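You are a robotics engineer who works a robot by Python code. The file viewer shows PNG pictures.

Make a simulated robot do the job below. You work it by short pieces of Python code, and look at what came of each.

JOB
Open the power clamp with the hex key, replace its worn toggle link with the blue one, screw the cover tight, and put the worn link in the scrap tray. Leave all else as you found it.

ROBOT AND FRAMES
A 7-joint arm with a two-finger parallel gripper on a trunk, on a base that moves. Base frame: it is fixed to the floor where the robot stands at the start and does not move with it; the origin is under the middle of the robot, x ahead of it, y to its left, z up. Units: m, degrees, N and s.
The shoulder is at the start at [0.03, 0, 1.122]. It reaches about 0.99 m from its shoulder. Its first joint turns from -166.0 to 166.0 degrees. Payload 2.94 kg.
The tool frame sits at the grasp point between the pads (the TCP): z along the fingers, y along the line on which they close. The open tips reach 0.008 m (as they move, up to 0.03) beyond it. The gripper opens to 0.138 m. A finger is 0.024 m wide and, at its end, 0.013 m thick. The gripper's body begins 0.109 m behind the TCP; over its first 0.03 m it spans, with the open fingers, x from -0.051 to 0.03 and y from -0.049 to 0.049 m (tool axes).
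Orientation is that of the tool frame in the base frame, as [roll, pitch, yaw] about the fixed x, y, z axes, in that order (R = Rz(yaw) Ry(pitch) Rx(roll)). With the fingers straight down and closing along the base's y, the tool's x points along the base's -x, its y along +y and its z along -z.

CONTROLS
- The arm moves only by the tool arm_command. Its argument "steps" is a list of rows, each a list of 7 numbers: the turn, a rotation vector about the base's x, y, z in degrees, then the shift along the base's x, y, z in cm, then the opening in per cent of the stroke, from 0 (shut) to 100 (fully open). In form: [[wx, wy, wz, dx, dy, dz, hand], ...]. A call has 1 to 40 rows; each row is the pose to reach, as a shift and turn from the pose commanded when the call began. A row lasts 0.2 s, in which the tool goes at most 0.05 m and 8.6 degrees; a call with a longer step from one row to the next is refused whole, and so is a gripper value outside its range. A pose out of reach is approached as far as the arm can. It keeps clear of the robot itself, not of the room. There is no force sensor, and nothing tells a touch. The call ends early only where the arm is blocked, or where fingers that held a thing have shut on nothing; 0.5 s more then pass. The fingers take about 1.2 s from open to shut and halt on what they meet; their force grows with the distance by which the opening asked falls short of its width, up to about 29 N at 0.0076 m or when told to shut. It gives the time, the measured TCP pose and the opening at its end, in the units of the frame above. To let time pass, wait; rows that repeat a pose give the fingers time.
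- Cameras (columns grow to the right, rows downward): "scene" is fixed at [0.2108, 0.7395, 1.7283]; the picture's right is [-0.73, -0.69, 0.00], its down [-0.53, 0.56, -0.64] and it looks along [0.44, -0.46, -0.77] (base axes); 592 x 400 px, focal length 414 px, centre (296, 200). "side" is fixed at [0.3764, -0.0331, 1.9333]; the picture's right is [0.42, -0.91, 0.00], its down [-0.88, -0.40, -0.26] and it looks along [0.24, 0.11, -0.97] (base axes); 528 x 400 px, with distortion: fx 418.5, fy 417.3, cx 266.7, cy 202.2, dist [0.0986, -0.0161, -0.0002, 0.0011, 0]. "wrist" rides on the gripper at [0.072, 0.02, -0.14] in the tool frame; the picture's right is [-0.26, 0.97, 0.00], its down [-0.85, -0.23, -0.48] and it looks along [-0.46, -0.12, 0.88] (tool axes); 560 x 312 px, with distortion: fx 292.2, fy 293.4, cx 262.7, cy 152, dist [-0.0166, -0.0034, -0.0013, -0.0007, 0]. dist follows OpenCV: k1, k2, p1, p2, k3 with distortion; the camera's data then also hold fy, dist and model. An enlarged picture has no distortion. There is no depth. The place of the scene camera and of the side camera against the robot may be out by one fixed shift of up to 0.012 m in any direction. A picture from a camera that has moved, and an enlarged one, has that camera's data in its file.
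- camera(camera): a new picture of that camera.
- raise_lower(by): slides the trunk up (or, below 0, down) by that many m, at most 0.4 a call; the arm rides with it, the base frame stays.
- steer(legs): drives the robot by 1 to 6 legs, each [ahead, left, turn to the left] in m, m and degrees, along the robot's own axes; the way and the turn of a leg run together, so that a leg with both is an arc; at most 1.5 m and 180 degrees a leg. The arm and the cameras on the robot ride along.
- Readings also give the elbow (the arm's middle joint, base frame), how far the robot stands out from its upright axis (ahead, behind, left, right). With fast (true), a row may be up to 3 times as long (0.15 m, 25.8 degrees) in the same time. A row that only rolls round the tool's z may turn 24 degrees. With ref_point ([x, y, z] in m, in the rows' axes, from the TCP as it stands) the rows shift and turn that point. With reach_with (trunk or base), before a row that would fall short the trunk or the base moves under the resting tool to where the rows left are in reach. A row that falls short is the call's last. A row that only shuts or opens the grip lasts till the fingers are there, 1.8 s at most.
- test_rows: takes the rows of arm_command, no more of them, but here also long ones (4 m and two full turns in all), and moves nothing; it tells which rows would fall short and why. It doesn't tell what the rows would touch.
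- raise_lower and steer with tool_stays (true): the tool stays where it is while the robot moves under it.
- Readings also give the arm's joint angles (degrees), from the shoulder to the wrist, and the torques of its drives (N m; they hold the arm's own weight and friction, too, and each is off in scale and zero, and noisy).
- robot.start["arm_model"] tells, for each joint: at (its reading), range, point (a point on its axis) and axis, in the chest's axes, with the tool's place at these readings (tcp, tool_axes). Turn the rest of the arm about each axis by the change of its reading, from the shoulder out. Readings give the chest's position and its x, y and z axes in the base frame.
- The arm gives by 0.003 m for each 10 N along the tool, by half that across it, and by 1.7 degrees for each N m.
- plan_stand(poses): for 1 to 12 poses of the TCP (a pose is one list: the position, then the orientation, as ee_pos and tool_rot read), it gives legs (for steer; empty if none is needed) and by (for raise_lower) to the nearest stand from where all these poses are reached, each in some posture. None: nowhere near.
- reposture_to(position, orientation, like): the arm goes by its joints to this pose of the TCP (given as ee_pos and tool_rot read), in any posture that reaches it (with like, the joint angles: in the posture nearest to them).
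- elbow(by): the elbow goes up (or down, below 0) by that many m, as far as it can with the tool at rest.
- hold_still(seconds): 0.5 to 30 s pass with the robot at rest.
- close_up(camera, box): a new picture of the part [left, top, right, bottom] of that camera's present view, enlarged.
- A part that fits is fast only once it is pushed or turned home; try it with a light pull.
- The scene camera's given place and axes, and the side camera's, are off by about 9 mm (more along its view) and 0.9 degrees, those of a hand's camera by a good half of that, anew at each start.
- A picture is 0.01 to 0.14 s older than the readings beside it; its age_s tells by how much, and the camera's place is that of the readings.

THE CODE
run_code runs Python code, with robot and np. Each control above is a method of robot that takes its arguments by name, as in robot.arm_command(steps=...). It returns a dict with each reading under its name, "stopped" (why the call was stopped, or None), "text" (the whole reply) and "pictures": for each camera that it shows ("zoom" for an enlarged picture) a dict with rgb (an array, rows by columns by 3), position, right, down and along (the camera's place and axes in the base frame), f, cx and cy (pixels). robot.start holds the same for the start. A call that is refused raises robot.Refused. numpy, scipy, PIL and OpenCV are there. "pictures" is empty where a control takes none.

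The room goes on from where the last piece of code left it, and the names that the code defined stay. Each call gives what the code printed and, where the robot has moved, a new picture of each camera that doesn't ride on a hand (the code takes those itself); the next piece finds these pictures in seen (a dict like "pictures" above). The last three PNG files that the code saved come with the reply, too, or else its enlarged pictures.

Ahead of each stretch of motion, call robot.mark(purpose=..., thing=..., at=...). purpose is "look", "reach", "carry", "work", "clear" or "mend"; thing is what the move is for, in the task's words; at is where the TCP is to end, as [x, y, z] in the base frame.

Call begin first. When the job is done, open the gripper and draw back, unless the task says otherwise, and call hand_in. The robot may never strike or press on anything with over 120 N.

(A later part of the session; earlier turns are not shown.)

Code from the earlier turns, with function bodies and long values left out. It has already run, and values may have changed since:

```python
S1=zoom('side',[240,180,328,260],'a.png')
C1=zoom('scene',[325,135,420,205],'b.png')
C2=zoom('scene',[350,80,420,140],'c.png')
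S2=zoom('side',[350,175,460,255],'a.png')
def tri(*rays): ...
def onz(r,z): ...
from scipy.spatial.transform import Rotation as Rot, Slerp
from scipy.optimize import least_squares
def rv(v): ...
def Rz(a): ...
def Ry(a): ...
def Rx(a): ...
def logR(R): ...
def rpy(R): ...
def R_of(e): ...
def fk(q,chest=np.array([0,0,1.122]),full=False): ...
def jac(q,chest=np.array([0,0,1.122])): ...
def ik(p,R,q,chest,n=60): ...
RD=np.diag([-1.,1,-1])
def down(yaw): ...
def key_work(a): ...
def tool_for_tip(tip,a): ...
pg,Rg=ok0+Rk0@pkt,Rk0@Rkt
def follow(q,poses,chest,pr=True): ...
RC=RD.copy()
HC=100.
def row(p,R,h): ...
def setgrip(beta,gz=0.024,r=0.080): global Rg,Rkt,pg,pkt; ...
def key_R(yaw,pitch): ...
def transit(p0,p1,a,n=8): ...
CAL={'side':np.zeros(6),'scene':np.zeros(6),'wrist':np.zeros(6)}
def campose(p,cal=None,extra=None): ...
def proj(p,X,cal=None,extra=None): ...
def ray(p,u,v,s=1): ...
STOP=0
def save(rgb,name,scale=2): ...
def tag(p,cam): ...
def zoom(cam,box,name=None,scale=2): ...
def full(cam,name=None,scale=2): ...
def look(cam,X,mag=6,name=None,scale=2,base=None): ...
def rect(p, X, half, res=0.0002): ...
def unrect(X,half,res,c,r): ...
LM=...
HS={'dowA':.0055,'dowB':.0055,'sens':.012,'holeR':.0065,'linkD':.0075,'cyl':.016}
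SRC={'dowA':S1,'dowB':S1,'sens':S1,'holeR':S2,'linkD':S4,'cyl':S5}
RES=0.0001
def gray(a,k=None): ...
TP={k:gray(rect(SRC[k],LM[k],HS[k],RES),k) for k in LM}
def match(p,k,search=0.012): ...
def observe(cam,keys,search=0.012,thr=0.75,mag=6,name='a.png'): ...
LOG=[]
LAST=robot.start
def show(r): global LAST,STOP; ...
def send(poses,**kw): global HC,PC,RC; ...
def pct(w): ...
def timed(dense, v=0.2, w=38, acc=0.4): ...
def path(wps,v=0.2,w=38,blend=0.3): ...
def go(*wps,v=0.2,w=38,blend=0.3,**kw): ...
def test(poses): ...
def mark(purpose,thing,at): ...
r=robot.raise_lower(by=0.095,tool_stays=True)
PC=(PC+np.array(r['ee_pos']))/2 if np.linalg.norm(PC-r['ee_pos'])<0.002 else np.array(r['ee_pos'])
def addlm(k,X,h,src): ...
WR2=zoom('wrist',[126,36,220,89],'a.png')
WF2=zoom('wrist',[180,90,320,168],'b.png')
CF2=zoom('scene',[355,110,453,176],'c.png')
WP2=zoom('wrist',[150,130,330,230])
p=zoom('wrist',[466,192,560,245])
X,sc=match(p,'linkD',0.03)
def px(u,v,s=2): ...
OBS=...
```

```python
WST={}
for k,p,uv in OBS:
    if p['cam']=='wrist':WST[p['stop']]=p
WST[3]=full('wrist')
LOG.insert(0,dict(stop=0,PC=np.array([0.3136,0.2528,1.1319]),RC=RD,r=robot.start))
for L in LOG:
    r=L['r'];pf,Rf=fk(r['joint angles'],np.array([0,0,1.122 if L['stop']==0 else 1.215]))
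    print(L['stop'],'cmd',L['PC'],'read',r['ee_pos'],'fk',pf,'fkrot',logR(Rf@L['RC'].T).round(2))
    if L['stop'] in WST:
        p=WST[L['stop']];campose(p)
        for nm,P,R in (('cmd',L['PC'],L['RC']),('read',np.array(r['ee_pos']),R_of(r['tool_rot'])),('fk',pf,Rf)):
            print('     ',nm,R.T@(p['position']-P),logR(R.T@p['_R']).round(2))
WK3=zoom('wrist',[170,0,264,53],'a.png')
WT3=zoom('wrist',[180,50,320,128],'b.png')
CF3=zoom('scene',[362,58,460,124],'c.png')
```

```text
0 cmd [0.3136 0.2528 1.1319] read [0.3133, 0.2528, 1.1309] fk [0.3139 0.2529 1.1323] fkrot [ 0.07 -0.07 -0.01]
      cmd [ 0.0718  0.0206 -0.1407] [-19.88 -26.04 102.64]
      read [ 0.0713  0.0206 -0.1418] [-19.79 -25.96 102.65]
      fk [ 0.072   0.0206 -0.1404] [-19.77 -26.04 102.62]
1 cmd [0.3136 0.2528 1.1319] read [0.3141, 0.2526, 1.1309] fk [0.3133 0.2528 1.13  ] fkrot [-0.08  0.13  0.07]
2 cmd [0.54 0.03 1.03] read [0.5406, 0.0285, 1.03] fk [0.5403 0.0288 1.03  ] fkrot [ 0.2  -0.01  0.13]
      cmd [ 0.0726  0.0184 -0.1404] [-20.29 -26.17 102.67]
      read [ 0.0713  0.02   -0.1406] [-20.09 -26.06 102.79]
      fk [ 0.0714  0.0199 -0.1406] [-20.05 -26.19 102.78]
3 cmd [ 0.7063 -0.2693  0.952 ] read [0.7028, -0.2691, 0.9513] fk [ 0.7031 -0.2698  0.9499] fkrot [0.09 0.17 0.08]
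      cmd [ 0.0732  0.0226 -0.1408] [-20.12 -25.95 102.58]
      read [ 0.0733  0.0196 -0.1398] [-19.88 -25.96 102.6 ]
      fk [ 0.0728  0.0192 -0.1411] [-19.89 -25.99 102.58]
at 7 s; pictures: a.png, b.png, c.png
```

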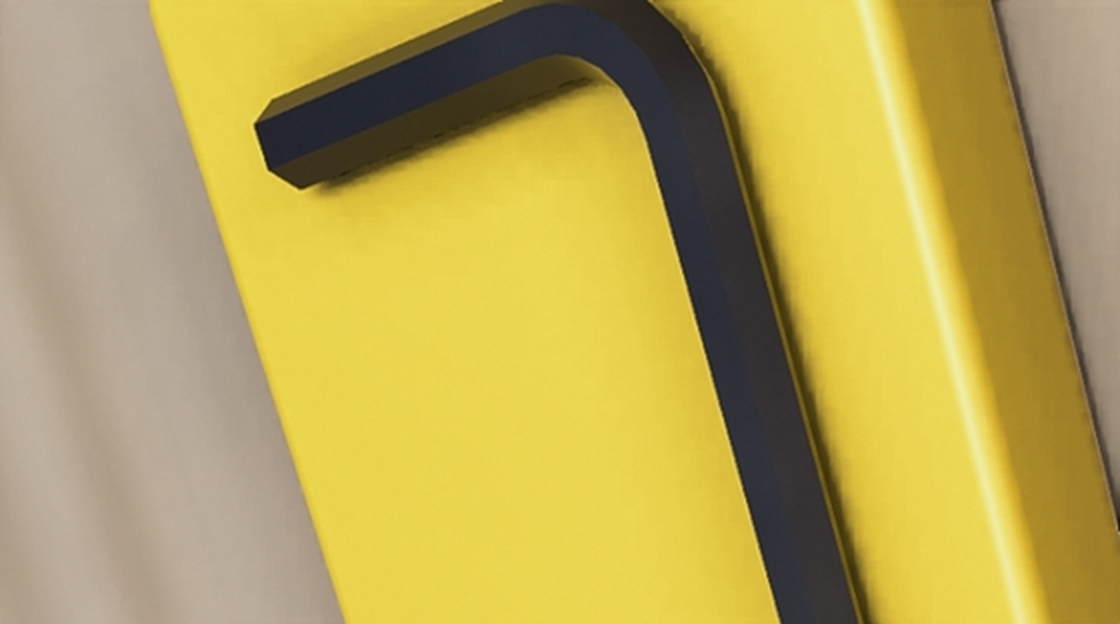

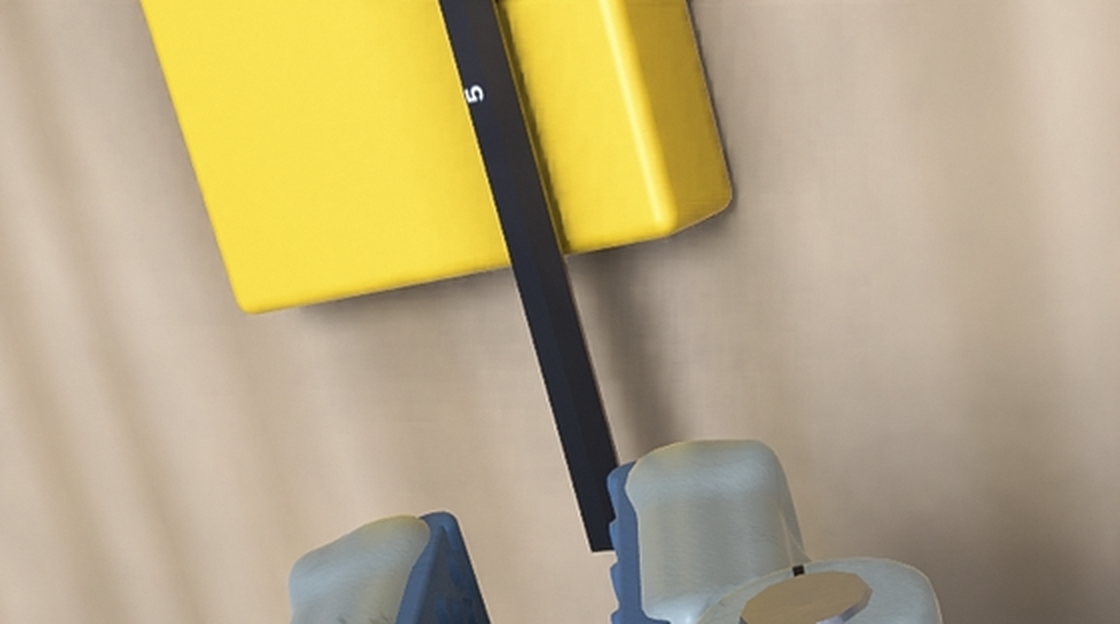

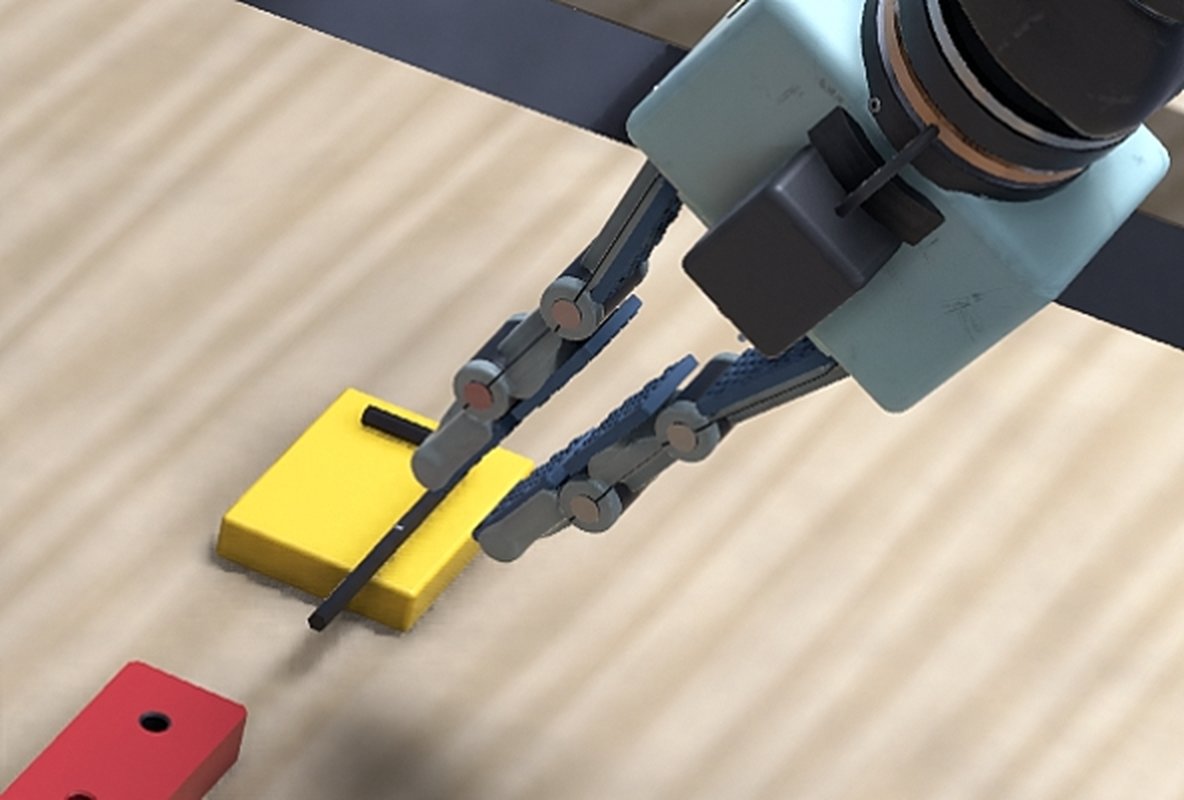

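```python
HE_t=np.array([0.072,0.020,-0.1405]);HE_R=rv([-19.9,-26.03,102.67])
TP0={};TPX={}
def stop_prior(s,w=None):
    L=[l for l in LOG if l['stop']==s][0];r=L['r']
    ps=[np.array(r['ee_pos'])];Rs=[R_of(r['tool_rot'])]
    if w is not None:
        U,_,Vt=np.linalg.svd(np.array([w['right'],w['down'],w['along']]).T);R=U@Vt@HE_R.T
        Rs.append(R);ps.append(w['position']-R@HE_t)
    if CHEST is not None:
        pf,Rf=fk(r['joint angles'],np.zeros(3));Rb=Rz(CHEST[3])
        pf=Rb@pf+(np.array([0,0,1.122]) if s==0 else CHEST[:3])
        if np.linalg.norm(pf-np.mean(ps,0))<0.003: ps.append(pf);Rs.append(Rb@Rf)
    TP0[s]=(np.mean(ps,0),Rot.from_matrix(np.array(Rs)).mean().as_matrix());TPX.setdefault(s,np.zeros(6))
CHEST=np.array([0,0,1.2152,0])
for s in (0,2,3):stop_prior(s,WST[s])
def tool(s=None):
    s=STOP if s is None else s
    if s not in TP0:
        WST[s]=tag(robot.camera(camera='wrist')['pictures']['wrist'],'wrist');stop_prior(s,WST[s])
    p,R=TP0[s];x=TPX[s];return p+x[:3],rv(x[3:])@R
def campose(p,cal=None,extra=None):
    c=CAL[p['cam']]
    if p['cam']=='wrist':
        t,Rt=tool(p.get('stop') or 0);R=Rt@HE_R;o=t+Rt@HE_t
    else:
        if '_R' not in p:
            U,_,Vt=np.linalg.svd(np.array([p['right'],p['down'],p['along']]).T);p['_R']=U@Vt
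        R=p['_R'];o=np.array(p['position'])
    return o+R@c[:3],R@rv(c[3:])
GF={'d12':np.array([0.014,0.016,0.0]),'m12':np.array([0.015,0.017,-0.03])}
GOBS=[('d12',(1,-1),2,WF2,px(201,433)),('d12',(1,1),2,WF2,px(805,284)),('m12',(1,-1),2,WP2,px(219,379)),('m12',(1,1),2,WP2,px(867,233)),
('d12',(-1,1),2,CF2,px(521,513)),('m12',(-1,1),2,CF2,px(565,359)),('d12',(-1,-1),2,CF2,px(469,373)),('m12',(-1,-1),2,CF2,px(506,216)),
('d12',(-1,1),3,CF3,px(585,509)),('m12',(-1,1),3,CF3,px(682,437)),('d12',(-1,-1),3,CF3,px(478,394)),('m12',(-1,-1),3,CF3,px(566,314))]
OBS=[o for o in OBS if o[0]!='key5']
OBS+=[('key5',S2,px(744,486)),('key5',C2,px(725,287)),('key5',CF3,px(399,526)),('key5',WT3,px(474,93))]
def ba(verbose=True,sp=0.0006,sr=0.1):
    cams=list(CAL);stops=sorted({(p.get('stop') or 0) for k,p,uv in OBS if p['cam']=='wrist'}|{g[2] for g in GOBS});lms=[k for k in LM if sum(o[0]==k for o in OBS)>1];gfs=list(GF)
    for s in stops:tool(s)
    def setx(x):
        i=0
        for c in cams:CAL[c]=x[i:i+6]*[1e-3,1e-3,1e-3,1,1,1];i+=6
        for s in stops:TPX[s]=x[i:i+6]*[1e-3,1e-3,1e-3,1,1,1];i+=6
        for k in lms:LM[k]=x[i:i+3]*1e-3;i+=3
        for k in gfs:GF[k]=x[i:i+3]*1e-3;i+=3
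    sc=np.array([1e3,1e3,1e3,1,1,1])
    x0=np.concatenate([CAL[c]*sc for c in cams]+[TPX[s]*sc for s in stops]+[LM[k]*1e3 for k in lms]+[GF[k]*1e3 for k in gfs])
    def err(p,X,uv): return (proj(p,X)-uv)/p['f']*np.linalg.norm(X-p['position'])/(0.0001 if p['cam']=='wrist' else 0.00018)
    def f(x):
        setx(x);r=[]
        for k,p,uv in OBS:
            if k in lms:r.append(err(p,LM[k],uv))
        for k,sg,s,p,uv in GOBS:
            t,R=tool(s);r.append(err(p,t+R@(GF[k]*[sg[0],sg[1],1]),uv))
        for c in cams:r.append(CAL[c]/([.003]*3+[.3]*3 if c=='wrist' else [.008]*3+[.55]*3))
        for s in stops:r.append(TPX[s]/([sp]*3+[sr]*3))
        r.append(np.array([LM[a][2]-LM[b][2]-d for a,b,d in LEVEL])/0.00015)
        return np.concatenate(r)
    so=least_squares(f,x0,loss='soft_l1',f_scale=2,max_nfev=25);r=f(so.x)
    if verbose:
        sd=np.sqrt(np.diag(np.linalg.inv(so.jac.T@so.jac)));i=0
        print('cost',so.cost,len(r)-len(x0))
        for c in cams:print(c,(CAL[c]*sc).round(2),'+-',sd[i:i+6].round(2));i+=6
        for s in stops:print('stop',s,(TPX[s]*sc).round(2));i+=6
        for k in lms:print(k,LM[k],'+-',sd[i:i+3].round(2));i+=3
        for k in gfs:print(k,GF[k],'+-',sd[i:i+3].round(2));i+=3
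        names=[(k,p['cam'],p.get('stop')) for k,p,uv in OBS if k in lms]+[(g[0],g[1],g[2],g[3]['cam']) for g in GOBS]
        print('large residuals',[(n,r[2*j:2*j+2].round(1)) for j,n in enumerate(names) if np.abs(r[2*j:2*j+2]).max()>2])
LEVEL=[('dowA','dowB',0),('sL','sR',0),('holeL','holeR',0)]
ba()
```

```text
cost 2389.2496697672204 55
side [-0.   -0.02  0.09  0.02 -0.01 -0.  ] +- [5.61 4.92 3.75 0.28 0.29 0.19]
scene [-0.06  0.06  0.44 -0.1   0.01 -0.37] +- [4.16 3.87 4.53 0.2  0.22 0.22]
wrist [ 1.08 -1.01 -0.79  0.17  1.15  0.02] +- [1.9  1.68 2.27 0.22 0.41 0.2 ]
stop 0 [ 0.11 -0.66  0.44 -1.15 -0.23 -0.45]
stop 2 [-1.76 -0.85  1.95 -0.07 -0.45  0.02]
stop 3 [-0.82 -0.61  1.2   0.94  0.19  0.32]
dowA [0.632  0.0921 0.917 ] +- [1.63 1.39 3.1 ]
dowB [0.5504 0.019  0.9168] +- [1.48 1.44 3.09]
sens [0.5951 0.0247 0.934 ] +- [1.55 1.38 3.06]
holeR [ 0.7511 -0.1959  0.8806] +- [2.23 1.53 3.63]
linkD [0.4495 0.4989 0.8782] +- [2.15 2.4  3.94]
cyl [0.5775 0.1565 0.9153] +- [1.53 1.45 3.06]
key5 [ 0.7513 -0.3067  0.8825] +- [2.48 1.74 3.83]
holeL [ 0.7456 -0.1556  0.88  ] +- [2.16 1.53 3.61]
sR [ 0.5587 -0.0427  0.922 ] +- [1.55 1.47 3.11]
sL [0.5414 0.0799 0.9223] +- [1.49 1.42 3.1 ]
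d12 [ 0.0122  0.017  -0.0016] +- [2.64 1.54 6.29]
m12 [ 0.0129  0.0181 -0.0321] +- [ 9.92  2.62 21.55]
large residuals [(('dowA', 'side', None), array([0.5, 3. ])), (('dowB', 'side', None), array([-1.3, -2.7])), (('holeR', 'side', None), array([2.1, 0.9])), (('cyl', 'side', None), array([ 4.9, -0.2])), (('dowA', 'scene', None), array([ 5.8, -1.3])), (('sens', 'scene', None), array([ 3.8, -0.9])), (('holeR', 'scene', None), array([10. , -7.1])), (('linkD', 'scene', None), array([ 0.6, -3. ])), (('dowA', 'wrist', 0), array([-9.5,  0.8])), (('dowB', 'wrist', 0), array([-8.4,  2.6])), (('sens', 'wrist', 0), array([-9.4,  0.5])), (('cyl', 'wrist', 0), array([-7.3, -0.1])), (('holeR', 'wrist', 0), array([-2.9, -0.7])), (('dowA', 'wrist', 2), array([7.2, 1.9])), (('dowB', 'wrist', 2), array([10.2, -0.6])), (('cyl', 'wrist', 2), array([ 5.4, -1.3])), (('holeL', 'side', None), array([-3.7,  1.1])), (('holeL', 'scene', None), array([ 9.1, -3.2])), (('holeL', 'wrist', 2), array([-51.3,   0.1])), (('sR', 'side', None), array([-0. , -3.7])), (('sR', 'scene', None), array([ 1.8, -4.4])), (('sL', 'scene', None), array([ 2.8, -1.6])), (('key5', 'scene', None), array([ 7.2, -4.6])), (('key5', 'scene', None), array([ 6., -3.])), (('key5', 'wrist', 3), array([-1.2,  8.8])), (('d12', (1, -1), 2, 'wrist'), array([ 61.4, -13.9])), (('d12', (1, 1), 2, 'wrist'), array([-7.3,  3.4])), (('m12', (1, -1), 2, 'wrist'), array([ 88.7, -82.3])), (('m12', (1, 1), 2, 'wrist'), array([-12.9, -60. ])), (('d12', (-1, 1), 2, 'scene'), array([-22.8,  19. ])), (('m12', (-1, 1), 2, 'scene'), array([-38.2,  69.3])), (('d12', (-1, -1), 2, 'scene'), array([-13.8,  47.2])), (('m12', (-1, -1), 2, 'scene'), array([-27.1,  92.6])), (('d12', (-1, 1), 3, 'scene'), array([-46.4,  12.8])), (('m12', (-1, 1), 3, 'scene'), array([-82.3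,  41.1])), (('d12', (-1, -1), 3, 'scene'), array([-22.2,  40.2])), (('m12', (-1, -1), 3, 'scene'), array([-57. ,  66.9]))]
at 7 s; pictures: none, as the robot has not moved
```

```python
class SO:pass
def least_squares(f,x0,loss=None,f_scale=2,max_nfev=8,eps=1e-3):
    x=np.array(x0,float)
    for it in range(min(max_nfev,5)):
        r=f(x);J=np.array([(f(x+eps*e)-r)/eps for e in np.eye(len(x))]).T
        w=np.ones(len(r))
        for j in range(15 if loss and it>0 else 1):
            dx=-np.linalg.lstsq(J*w[:,None],r*w,rcond=None)[0]
            if loss and it>0:w=1/np.sqrt(1+((r+J@dx)/f_scale)**2)
        x=x+dx
        if np.abs(dx).max()<0.02 and it>0:break
    s=SO();s.x=x;s.jac=J*w[:,None];s.fun=f(x);s.cost=float(np.sum((s.fun*w)**2));return s
ba()
```

```text
cost 24.697604986323825 55
side [-1.59 -5.47  2.66 -0.1   0.05  0.12] +- [3.34 2.94 1.93 0.16 0.18 0.09]
scene [-10.84   2.72   1.05  -0.11   0.29  -0.32] +- [1.77 2.2  2.15 0.09 0.09 0.1 ]
wrist [ 5.62  0.15 -1.06  0.09  0.3  -0.08] +- [0.23 0.96 1.48 0.09 0.09 0.09]
stop 0 [-0.13 -0.21  0.13 -0.02 -0.04 -0.03]
stop 2 [ 0.17  0.25 -0.28  0.04  0.05  0.02]
stop 3 [-0.08 -0.09  0.17 -0.02 -0.05  0.  ]
dowA [0.6368 0.0951 0.911 ] +- [0.65 0.47 1.9 ]
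dowB [0.554  0.0212 0.911 ] +- [0.56 0.44 1.9 ]
sens [0.5994 0.0269 0.9283] +- [0.63 0.46 1.89]
holeR [ 0.7558 -0.1948  0.8732] +- [0.94 0.59 1.92]
linkD [0.4542 0.5039 0.8713] +- [0.95 1.14 2.43]
cyl [0.5812 0.16   0.9105] +- [0.6  0.49 1.93]
key5 [ 0.7551 -0.3061  0.8765] +- [1.05 0.66 1.9 ]
holeL [ 0.7506 -0.1549  0.8731] +- [0.9  0.56 1.91]
sR [ 0.5619 -0.0408  0.9159] +- [0.6  0.47 1.9 ]
sL [0.5453 0.0824 0.916 ] +- [0.57 0.46 1.91]
d12 [ 0.0131  0.0199 -0.0079] +- [0.24 0.09 1.82]
m12 [ 0.0132  0.0209 -0.0482] +- [0.29 0.09 1.79]
large residuals [(('d12', (-1, 1), 2, 'scene'), array([ 1. , -5.4]))]
at 7 s; pictures: none, as the robot has not moved
```

```python
GOBS=[g for g in GOBS if not(g[0]=='d12' and g[1]==(-1,1) and g[2]==2)]
ba(False)
def tray(p,u,v,s,stop):
    t,R=tool(stop);o,d=ray(p,u,v,s);return R.T@(o-t),R.T@d
def onax(r,i,val):
    o,d=r;return o+d*(val-o[i])/d[i]
print('pad corner -y,+x', onax(tray(WF2,449,196,2,2),1,-0.0065),' +y,+x', onax(tray(WF2,612,152,2,2),0,0.011))
print('pad corner -y,-x', onax(tray(CF2,458,549,2,2),1,-0.0065))
for uv in [(474,538),(482,551),(492,559),(505,561),(517,557),(527,545),(560,527),(433,489),(421,484),(414,472),(413,461),(425,441)]:
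    print(uv,onax(tray(CF3,*uv,2,3),0,-0.011))
zt=LM['key5'][2]
for nm,p,uv,z in [('sh top far',WK3,(254,124),zt),('sh top near',WK3,(268,170),zt),('sh vertex near',WK3,(301,189),zt-.0025),('sh vertex far',WK3,(275,97),zt-.0025),('sh far2',WK3,(490,21),zt),('sh near2',WK3,(505,66),zt),
  ('long L edge',WK3,(650,150),zt),('long L edge',WK3,(779,620),zt),('long R sil',WK3,(861,620),zt-.0025),('long L',WT3,(440,0),zt),('tip L',WT3,(592,552),zt),('R sil',WT3,(618,460),zt-.0025),('block edge',WT3,(510,267),zt-.0062),('block edge',WT3,(256,313),zt-.0062)]:
    X=onz(ray(p,*uv,2),z);print(nm,X,((Rz(-7.8)@(X-LM['key5']))*1000).round(1))
print(tri(ray(S2,645,535,2),ray(C2,735,403,2),ray(WT3,731,207,2)))
print(tri(ray(S2,98,335,2),ray(C2,396,708,2)))
save(np.hstack([rect(WR2,LM['sR'],.007,0.00004),rect(S1,LM['sR'],.007,0.00004),rect(S1,LM['sL'],.007,0.00004)]),'a.png',1)
```

```text
pad corner -y,+x [ 0.0118 -0.0065  0.0276]  +y,+x [0.011  0.0062 0.0306]
pad corner -y,-x [-0.0119 -0.0065  0.0285]
(474, 538) [-0.011   0.008   0.0297]
(482, 551) [-0.011   0.012   0.0308]
(492, 559) [-0.011   0.0153  0.0302]
(505, 561) [-0.011   0.0179  0.0272]
(517, 557) [-0.011   0.019   0.0231]
(527, 545) [-0.011   0.0182  0.0175]
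(560, 527) [-0.011   0.0198  0.0047]
(433, 489) [-0.011  -0.0087  0.0283]
(421, 484) [-0.011  -0.0117  0.0302]
(414, 472) [-0.011  -0.0153  0.0291]
(413, 461) [-0.011  -0.0177  0.0266]
(425, 441) [-0.011  -0.0196  0.0186]
sh top far [ 0.7936 -0.3476  0.8769] [ 32.7 -46.4   0. ]
sh top near [ 0.7932 -0.3447  0.8769] [ 32.7 -43.5   0. ]
sh vertex near [ 0.7929 -0.3433  0.8744] [ 32.6 -42.1  -2.5]
sh vertex far [ 0.7935 -0.3491  0.8744] [ 32.4 -47.9  -2.5]
sh far2 [ 0.7716 -0.3506  0.8769] [ 10.5 -46.4   0. ]
sh near2 [ 0.7711 -0.3479  0.8769] [ 10.4 -43.7   0. ]
long L edge [ 0.7608 -0.3417  0.8769] [  1.  -36.1   0. ]
long L edge [ 0.757  -0.3128  0.8769] [ 1.2 -7.   0. ]
long R sil [ 0.7522 -0.3121  0.8744] [-3.5 -5.6 -2.5]
long L [ 0.757  -0.3149  0.8769] [ 0.9 -9.1  0. ]
tip L [ 0.7497 -0.259   0.8769] [ 1.2 47.4  0. ]
R sil [ 0.7463 -0.2683  0.8744] [-3.3 38.6 -2.5]
block edge [ 0.7586 -0.2876  0.8707] [ 6.2 17.8 -6.2]
block edge [ 0.7946 -0.283   0.8707] [42.5 17.4 -6.2]
(array([ 0.7377, -0.2908,  0.8593]), [0.00041597965088646037, 0.0005896874738302283, 0.00041983600797434453])
(array([ 0.7294, -0.1406,  0.8581]), [4.1448410854152024e-05, 4.144841085419075e-05])
at 7 s; pictures: a.png
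```

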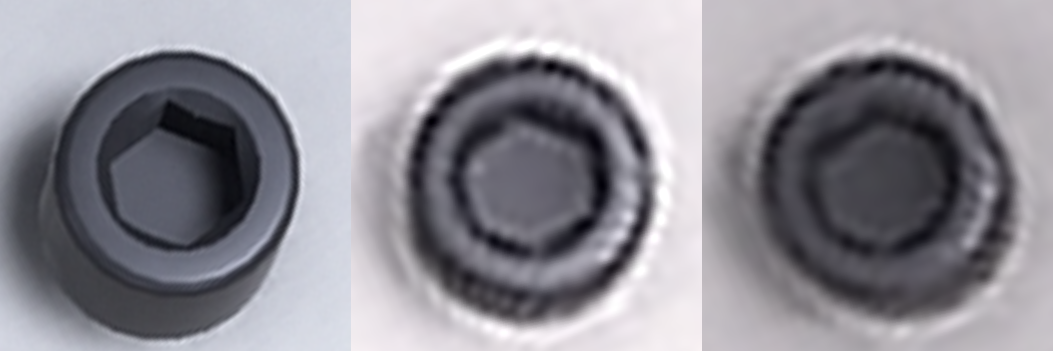

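```python
Rk0=Rz(7.7);ok0=LM['key5']+Rk0@np.array([-0.0004,-0.045,-0.0026]);ZT=0.8587
KS=0.033
setgrip(8,gz=0.0218,r=0.079)
def bias():
    t,R=tool();return t-PC,logR(R@RC.T)
b,br=bias();print(b,br,pg)
mark('reach','hex key',pg)
go((pg-Rg[:,2]*0.013-b*0.5,Rg,pct(0.0085)),v=0.08)
print(bias());t,R=tool();print('grasp point in tool',R.T@(pg-t))
WT4=zoom('wrist',[180,50,320,128],'b.png')
CF4=zoom('scene',[350,68,448,134],'c.png')
print(proj(WT4,LM['key5'])*2+.5)
```

```text
[-0.0033 -0.0006 -0.001 ] [0.0681 0.1014 0.1151] [ 0.7388 -0.2709  0.893 ]
#4 t=8.6 pos [ 0.7334 -0.2694  0.9031] err mm [-0.5  0.2 -1.6] deg [0.11 0.15 0.2 ] open 0.0102 
   q [41.9, 68.1, 33.2, 69.1, -45.9, 23.1, -92.7] tau [-0.04, -27.62, 6.03, -6.15, -0.07, -1.02, 0.17] chest [-0.0, -0.0006, 1.2157] 
(array([ 0.0004,  0.    , -0.0011]), array([0.0852, 0.1371, 0.1707]))
grasp point in tool [0.0003 0.0015 0.0115]
[448.7963 183.5787]
at 9 s; pictures: scene, side, b.png, c.png
```

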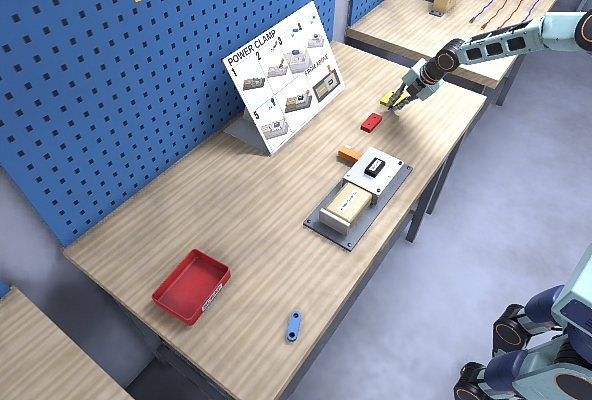

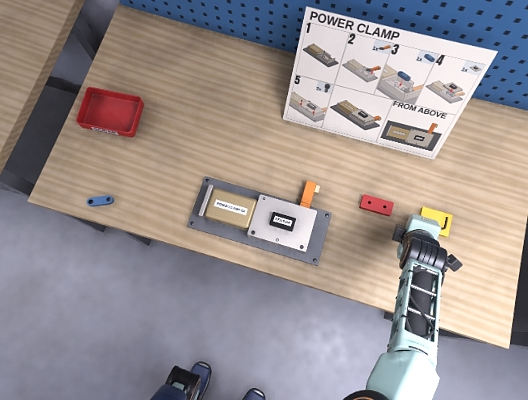

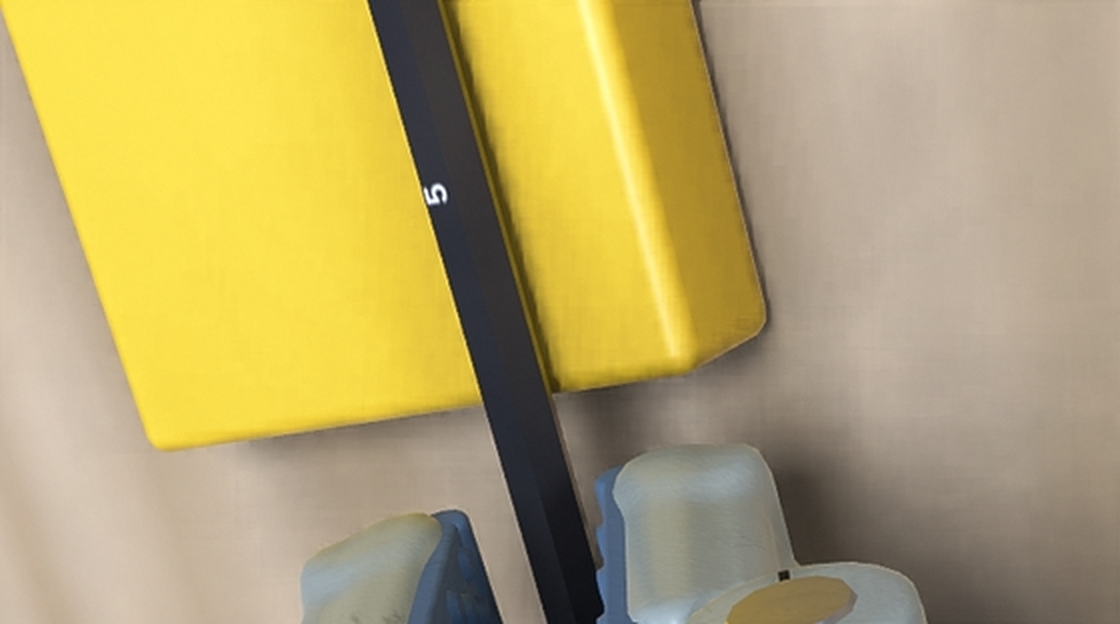

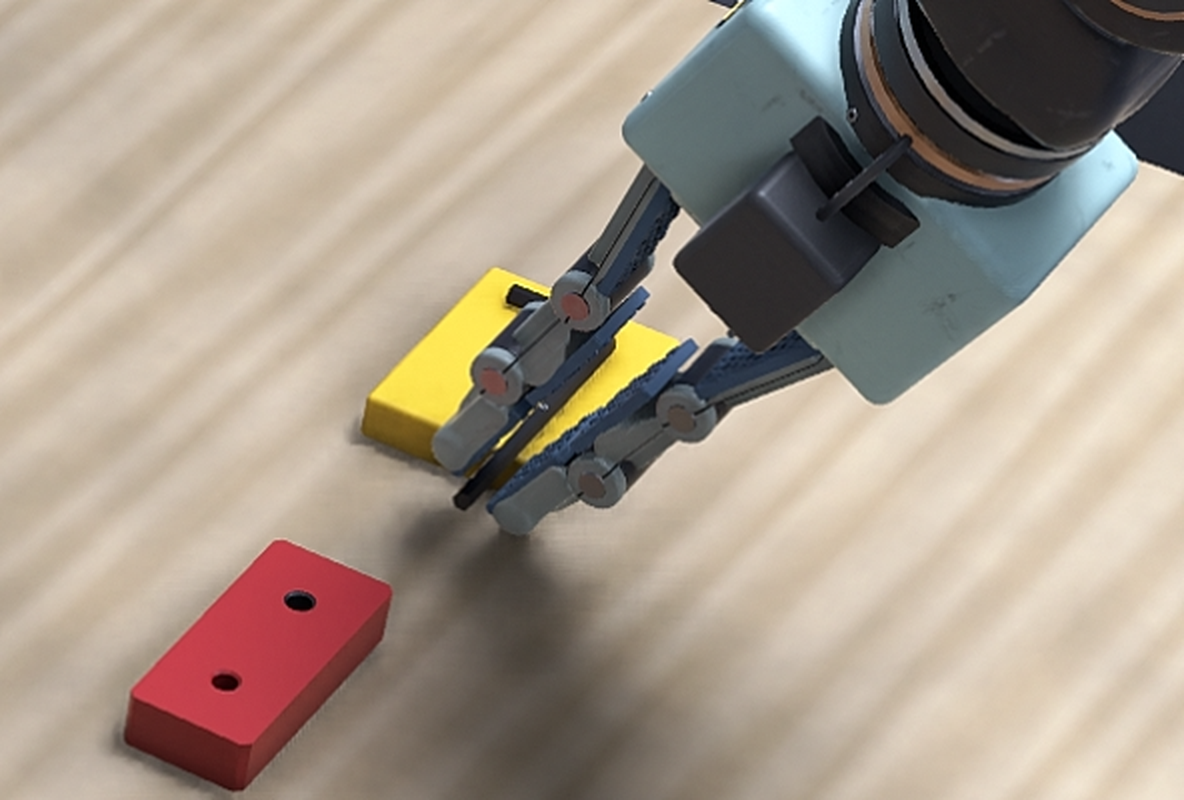

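```python
GF['d10']=GF['d12'].copy();GF['m10']=GF['m12'].copy()
OBS+=[('key5',WT4,px(436,194)),('key5',CF4,px(543,406))]
GOBS+=[('d10',(-1,1),4,CF4,px(592,485)),('m10',(-1,1),4,CF4,px(682,416)),('d10',(-1,-1),4,CF4,px(493,381)),('m10',(-1,-1),4,CF4,px(574,307)),('d10',(1,1),4,WT4,px(791,607))]
ba()
ok0=LM['key5']+Rk0@np.array([-0.0004,-0.045,-0.0026]);setgrip(8,gz=0.0218+GF['d12'][2]+0.0079,r=0.079)
t,R=tool();b,br=bias();print('grasp point in tool',R.T@(pg-t),b,br)
go((pg-b,rv(-br)@Rg),v=0.03)
t,R=tool();print('grasp point in tool',R.T@(pg-t))
WT5=zoom('wrist',[180,60,320,138],'b.png')
CF5=zoom('scene',[350,68,448,134],'c.png')
print(proj(WT5,LM['key5'])*2+.5)
```

```text
cost 29.828514118954082 61
side [-1.31 -4.14  2.58 -0.    0.04  0.17] +- [3.28 2.92 1.82 0.16 0.17 0.09]
scene [-10.36   2.43   1.1   -0.05   0.27  -0.22] +- [1.71 2.2  2.09 0.08 0.09 0.09]
wrist [ 5.7   0.62 -1.82  0.02  0.25 -0.06] +- [0.22 0.94 1.42 0.09 0.08 0.09]
stop 0 [ 0.01 -0.11  0.03  0.01 -0.03 -0.02]
stop 2 [ 0.11  0.26 -0.22  0.03  0.04  0.03]
stop 3 [ 0.21  0.1   0.59  0.   -0.1   0.01]
stop 4 [-0.43 -0.3  -0.29 -0.03  0.05  0.04]
dowA [0.637  0.095  0.9125] +- [0.64 0.45 1.82]
dowB [0.5542 0.0213 0.9125] +- [0.56 0.42 1.82]
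sens [0.5995 0.0269 0.9298] +- [0.62 0.44 1.8 ]
holeR [ 0.7555 -0.1945  0.8751] +- [0.92 0.49 1.8 ]
linkD [0.455  0.5037 0.8728] +- [0.94 1.13 2.36]
cyl [0.5815 0.1599 0.9119] +- [0.59 0.49 1.85]
key5 [ 0.7547 -0.3056  0.8784] +- [1.03 0.5  1.76]
holeL [ 0.7504 -0.1547  0.875 ] +- [0.88 0.47 1.79]
sR [ 0.5621 -0.0407  0.9173] +- [0.6  0.44 1.83]
sL [0.5456 0.0824 0.9173] +- [0.57 0.45 1.83]
d12 [ 0.0131  0.0199 -0.0093] +- [0.24 0.09 1.75]
m12 [ 0.0132  0.0209 -0.0493] +- [0.28 0.09 1.73]
d10 [ 0.0135  0.019  -0.0103] +- [0.84 0.1  2.49]
m10 [ 0.0139  0.0196 -0.0511] +- [2.51 0.18 3.37]
large residuals [(('m10', (-1, -1), 4, 'scene'), array([ 2.5, -1.4]))]
grasp point in tool [-0.0002  0.0004  0.0114] [ 0.     -0.0003 -0.0014] [0.0545 0.1855 0.2059]
#5 t=9.7 pos [ 0.7382 -0.2713  0.8953] err mm [-1.1 -1.1  0.6] deg [-0.21  0.01 -0.26] open 0.0102 
   q [40.7, 69.3, 32.0, 67.7, -46.3, 22.2, -91.7] tau [0.48, -27.63, 5.89, -6.31, -0.03, -1.01, 0.13] chest [-0.0001, -0.0009, 1.2157] 
grasp point in tool [0.0002 0.0005 0.0019]
[425.0161 142.7085]
at 10 s; pictures: scene, side, b.png, c.png
```

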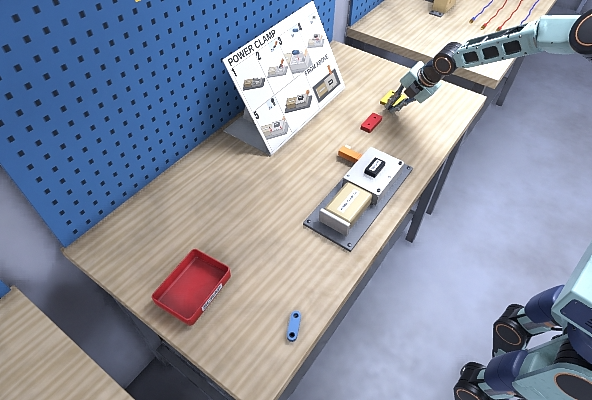

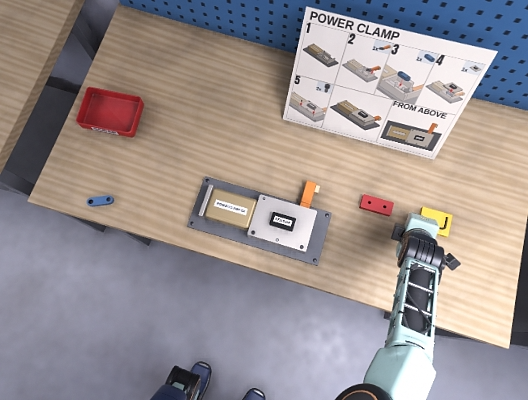

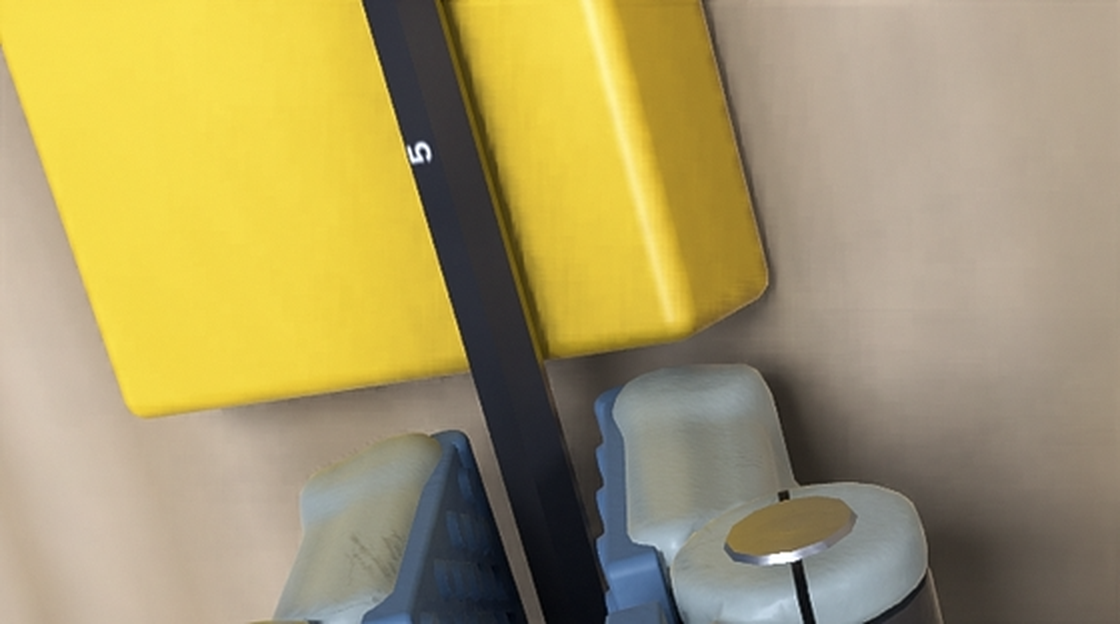

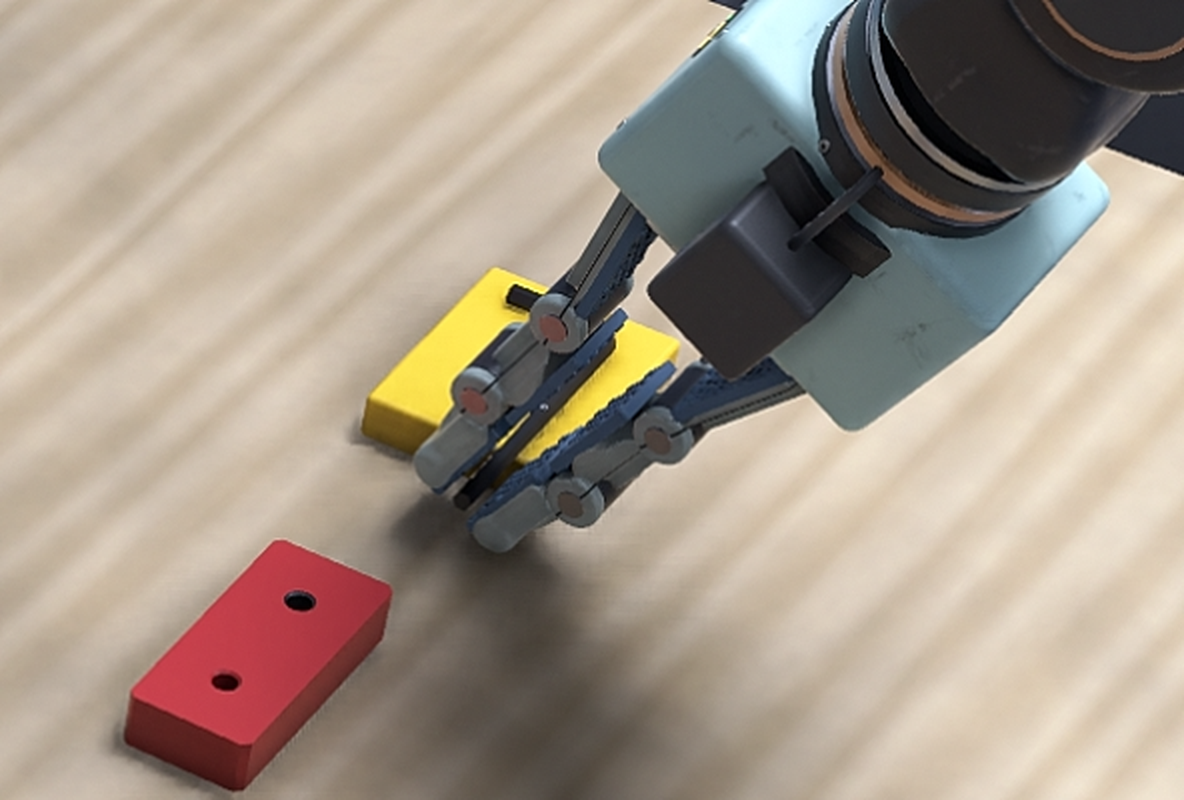

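```python
OBS+=[('key5',WT5,px(420,152))]
GOBS+=[('d10',(-1,1),5,CF5,px(570,505)),('m10',(-1,1),5,CF5,px(658,437)),('d10',(-1,-1),5,CF5,px(473,401)),('m10',(-1,-1),5,CF5,px(553,327)),('d10',(1,1),5,WT5,px(790,527))]
ba(False)
ok0=LM['key5']+Rk0@np.array([-0.0004,-0.045,-0.0026]);t,R=tool();dz=GF['d12'][2]+0.0079
print('dz',dz,GF,LM['key5'],TPX[5]*1000)
print('key at r=79 in tool',R.T@(ok0+Rk0@[0,.079,0]-t),'pad end',0.028+dz)
ZT=np.mean([tri(ray(S2,645,535,2),ray(C2,735,403,2),ray(WT3,731,207,2))[0][2],tri(ray(S2,98,335,2),ray(C2,396,708,2))[0][2]])
print('table',ZT,'finger low',t+R@[-.010,.0143,.030+dz])
```

```text
dz -0.0019053464502997164 {'d12': array([ 0.0131,  0.0198, -0.0098]), 'm12': array([ 0.0133,  0.0209, -0.0498]), 'd10': array([ 0.0135,  0.0189, -0.0107]), 'm10': array([ 0.0109,  0.0198, -0.0485])} [ 0.7544 -0.3054  0.8792] [  0.0019  -0.2817  -0.5641 -34.1193  12.3404  41.2553]
key at r=79 in tool [-0.0003  0.      0.021 ] pad end 0.026094653549700284
table 0.8610181070172898 finger low [ 0.7403 -0.2643  0.8621]
at 10 s; pictures: none, as the robot has not moved
```

```python
p1=PC+RC[:,2]*0.0015
send([(p1,RC,HC),(p1,RC,0)])
KEYHOME=(PC.copy(),RC.copy(),tool())
WT6=zoom('wrist',[180,60,320,138],'b.png')
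CF6=zoom('scene',[350,68,448,134],'c.png')
WK6=zoom('wrist',[130,0,224,53],'a.png')
```

```text
#6 t=10.5 pos [ 0.7387 -0.2704  0.8949] err mm [-1.4 -0.   1.5] deg [-0.21  0.01 -0.26] open 0.005 
   q [40.7, 69.6, 32.1, 67.4, -46.3, 22.3, -91.8] tau [0.34, -27.64, 5.95, -6.59, -0.01, -0.87, 0.11] chest [-0.0001, -0.0007, 1.2156]
at 11 s; pictures: scene, side, b.png, c.png, a.png
```

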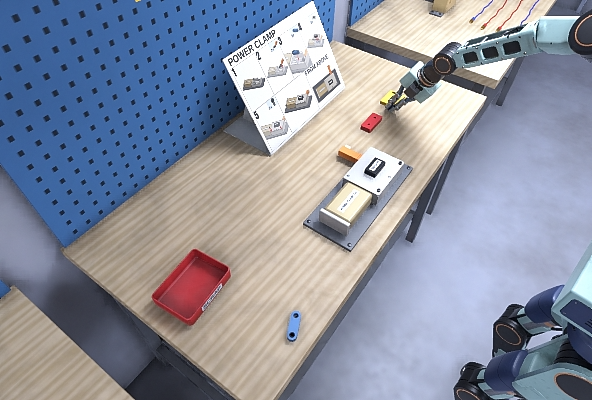

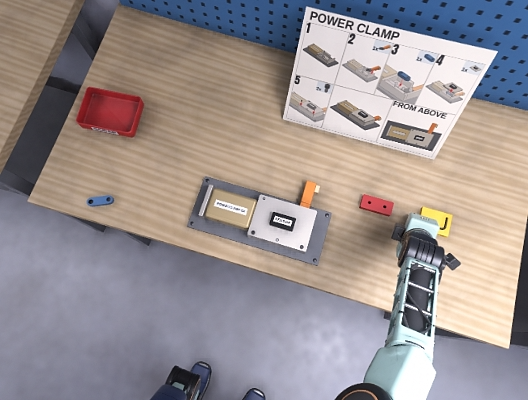

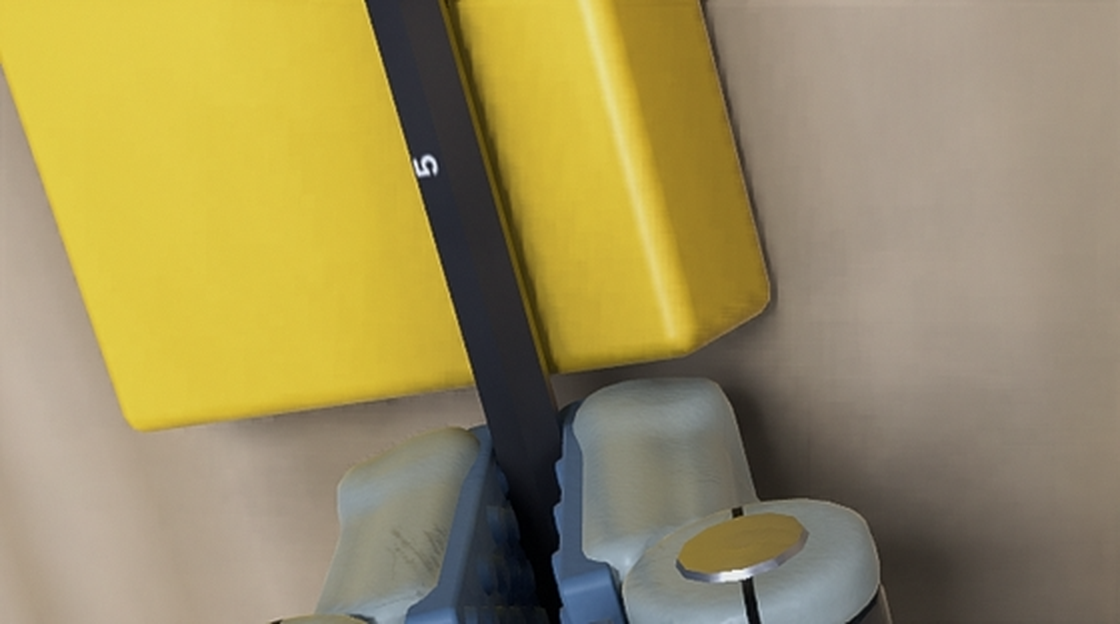

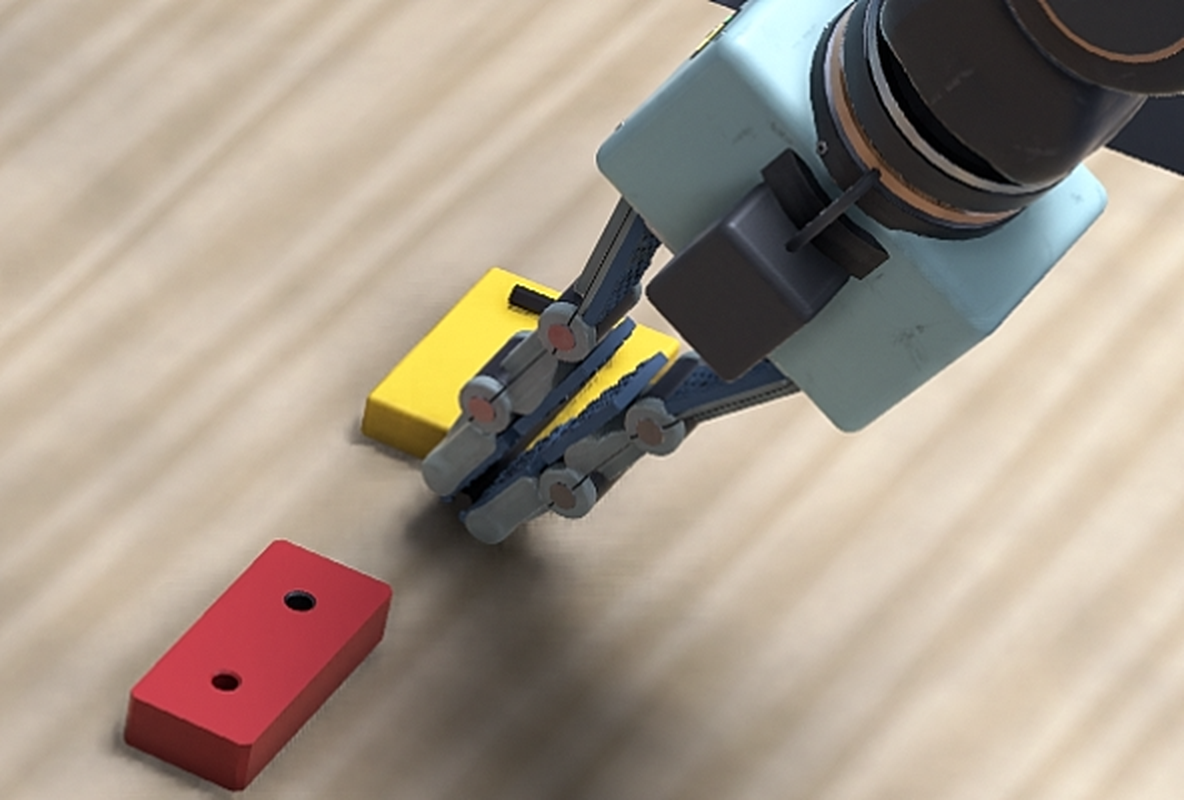

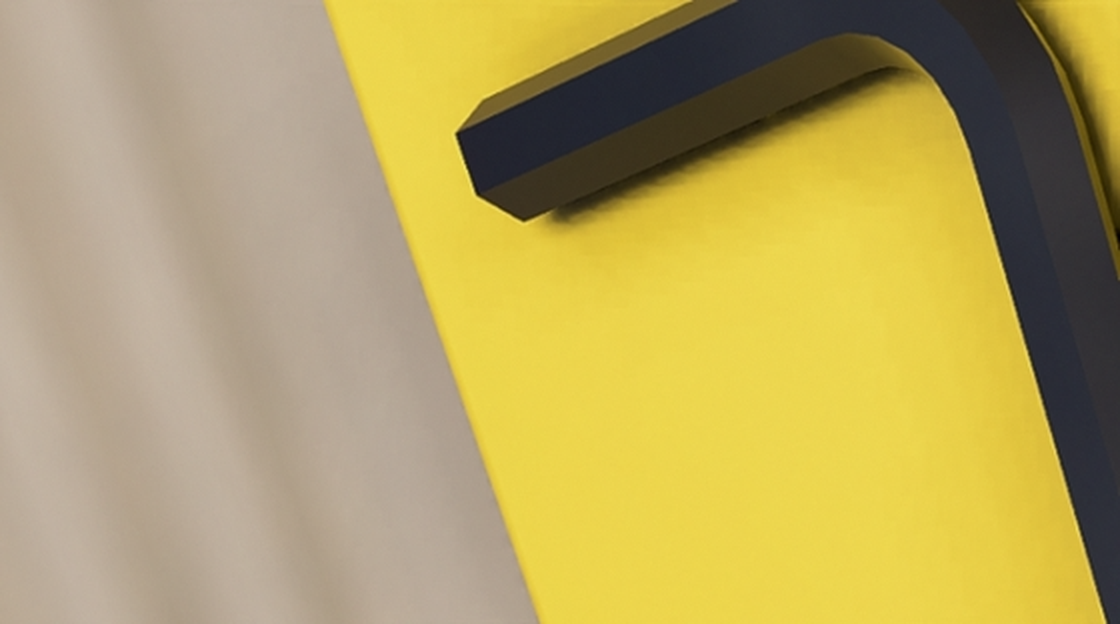

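```python
t,R=tool()
ok=LM['key5']+Rk0@np.array([-0.0004,-0.045,-0.0026])
Rkt=Rz(7.4).T@R;pkt=Rz(7.4).T@(t-ok)
def tool_for_tip(tip,a):
    Rk=key_work(a);o=np.array(tip)-Rk@np.array([KS,0,0]);return o+Rk@pkt,Rk@Rkt
UP=np.array([0,0,1.])
def sm(t): t=np.clip(t,0,1);return t*t*(3-2*t)
def key_transit(p0,R0,p1,a,n=40,lift=0.11):
    # from the rest (p0,R0) to the working pose
    out=[(p0,R0,0),(p0+UP*0.02,R0,0)]
    c=[p0+UP*0.02,p0+UP*lift+[-0.02,0,0],p1+UP*0.075,p1]
    for t in np.linspace(0,1,n+1)[1:]:
        p=(1-t)**3*c[0]+3*t*(1-t)**2*c[1]+3*t*t*(1-t)*c[2]+t**3*c[3]
        u=np.clip((t-0.03)/0.92,0,1)
        out.append((p,rv(logR(R0@(Rz(7.4)@Rkt).T)*(1-u))@key_R(7.4+(a-90-7.4)*u,90*u**1.3)@Rkt,0))
    return out
A0=-112.3
p1,R1=tool_for_tip(LM['sR']+UP*0.008,A0)
P=timed(key_transit(PC,RC,p1,A0),v=0.15,w=40);print(len(P))
test(P[::2]+[(*tool_for_tip(LM['sR'],a),0) for a in list(np.arange(A0,1,12))+list(np.arange(0,A0,-25))]+[(*tool_for_tip(LM['sL'],a),0) for a in (-112,-140,-172,-140,-112,-80)])
```

```text
32
would fall short: row 27 (row 27: the arm is stretched; short by 0.005 m and 3.0 degrees; another posture of the arm reaches the last pose; with reach_with the robot looks for a place from which the rows are in reach)
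at 11 s; pictures: scene, side
```

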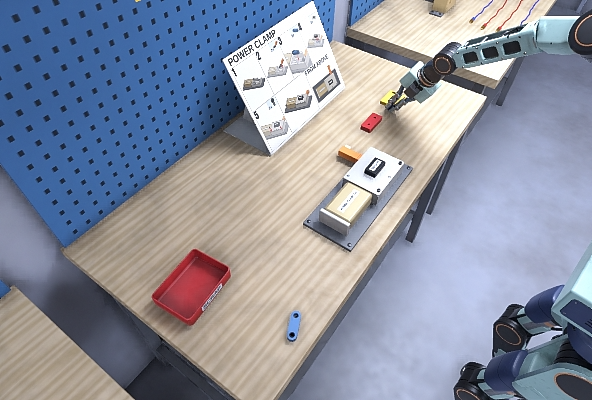

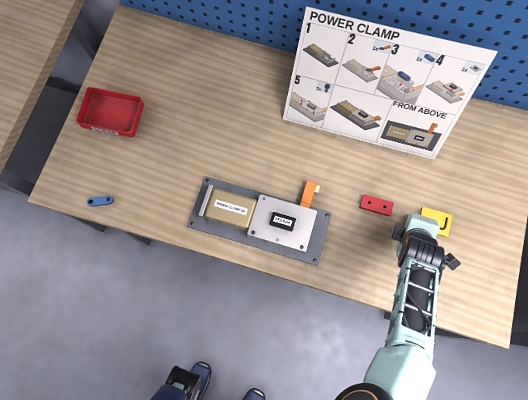

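```python
def keypose(t,R):
    Rk=R@Rkt.T;return t-Rk@pkt,Rk
def keytip(t,R):
    o,Rk=keypose(t,R);return o+Rk[:,0]*KS
print(np.array([keytip(p,R) for p,R,h in P[::3]]))
mark('carry','hex key',p1)
send(P)
full('wrist','a.png')
WK7=zoom('wrist',[100,0,194,53],'b.png')
C7=look('scene',LM['sR']+UP*0.01,6,'c.png')
print(keytip(*tool())-LM['sR'])
```

```text
[[ 0.7934 -0.3454  0.8834]
 [ 0.7575 -0.3526  0.9193]
 [ 0.699  -0.3432  0.9365]
 [ 0.637  -0.3118  0.9493]
 [ 0.5808 -0.2628  0.958 ]
 [ 0.5379 -0.2033  0.9628]
 [ 0.513  -0.1424  0.9641]
 [ 0.5071 -0.0893  0.9619]
 [ 0.5177 -0.0521  0.9562]
 [ 0.5397 -0.0365  0.9471]
 [ 0.5629 -0.0414  0.9332]]
#7 t=17.4 pos [ 0.5167 -0.1085  0.9695] err mm [1.5 1.1 0.7] deg [-0.08  0.    0.2 ] open 0.005 
   q [80.0, 88.2, 64.5, 143.9, 6.8, -72.6, 13.8] tau [0.67, -14.51, 10.76, 2.41, -1.29, -0.22, 0.18] chest [-0.0002, 0.0006, 1.2172] 
[0.001  0.0013 0.0082]
at 17 s; pictures: scene, side, a.png, b.png, c.png
```

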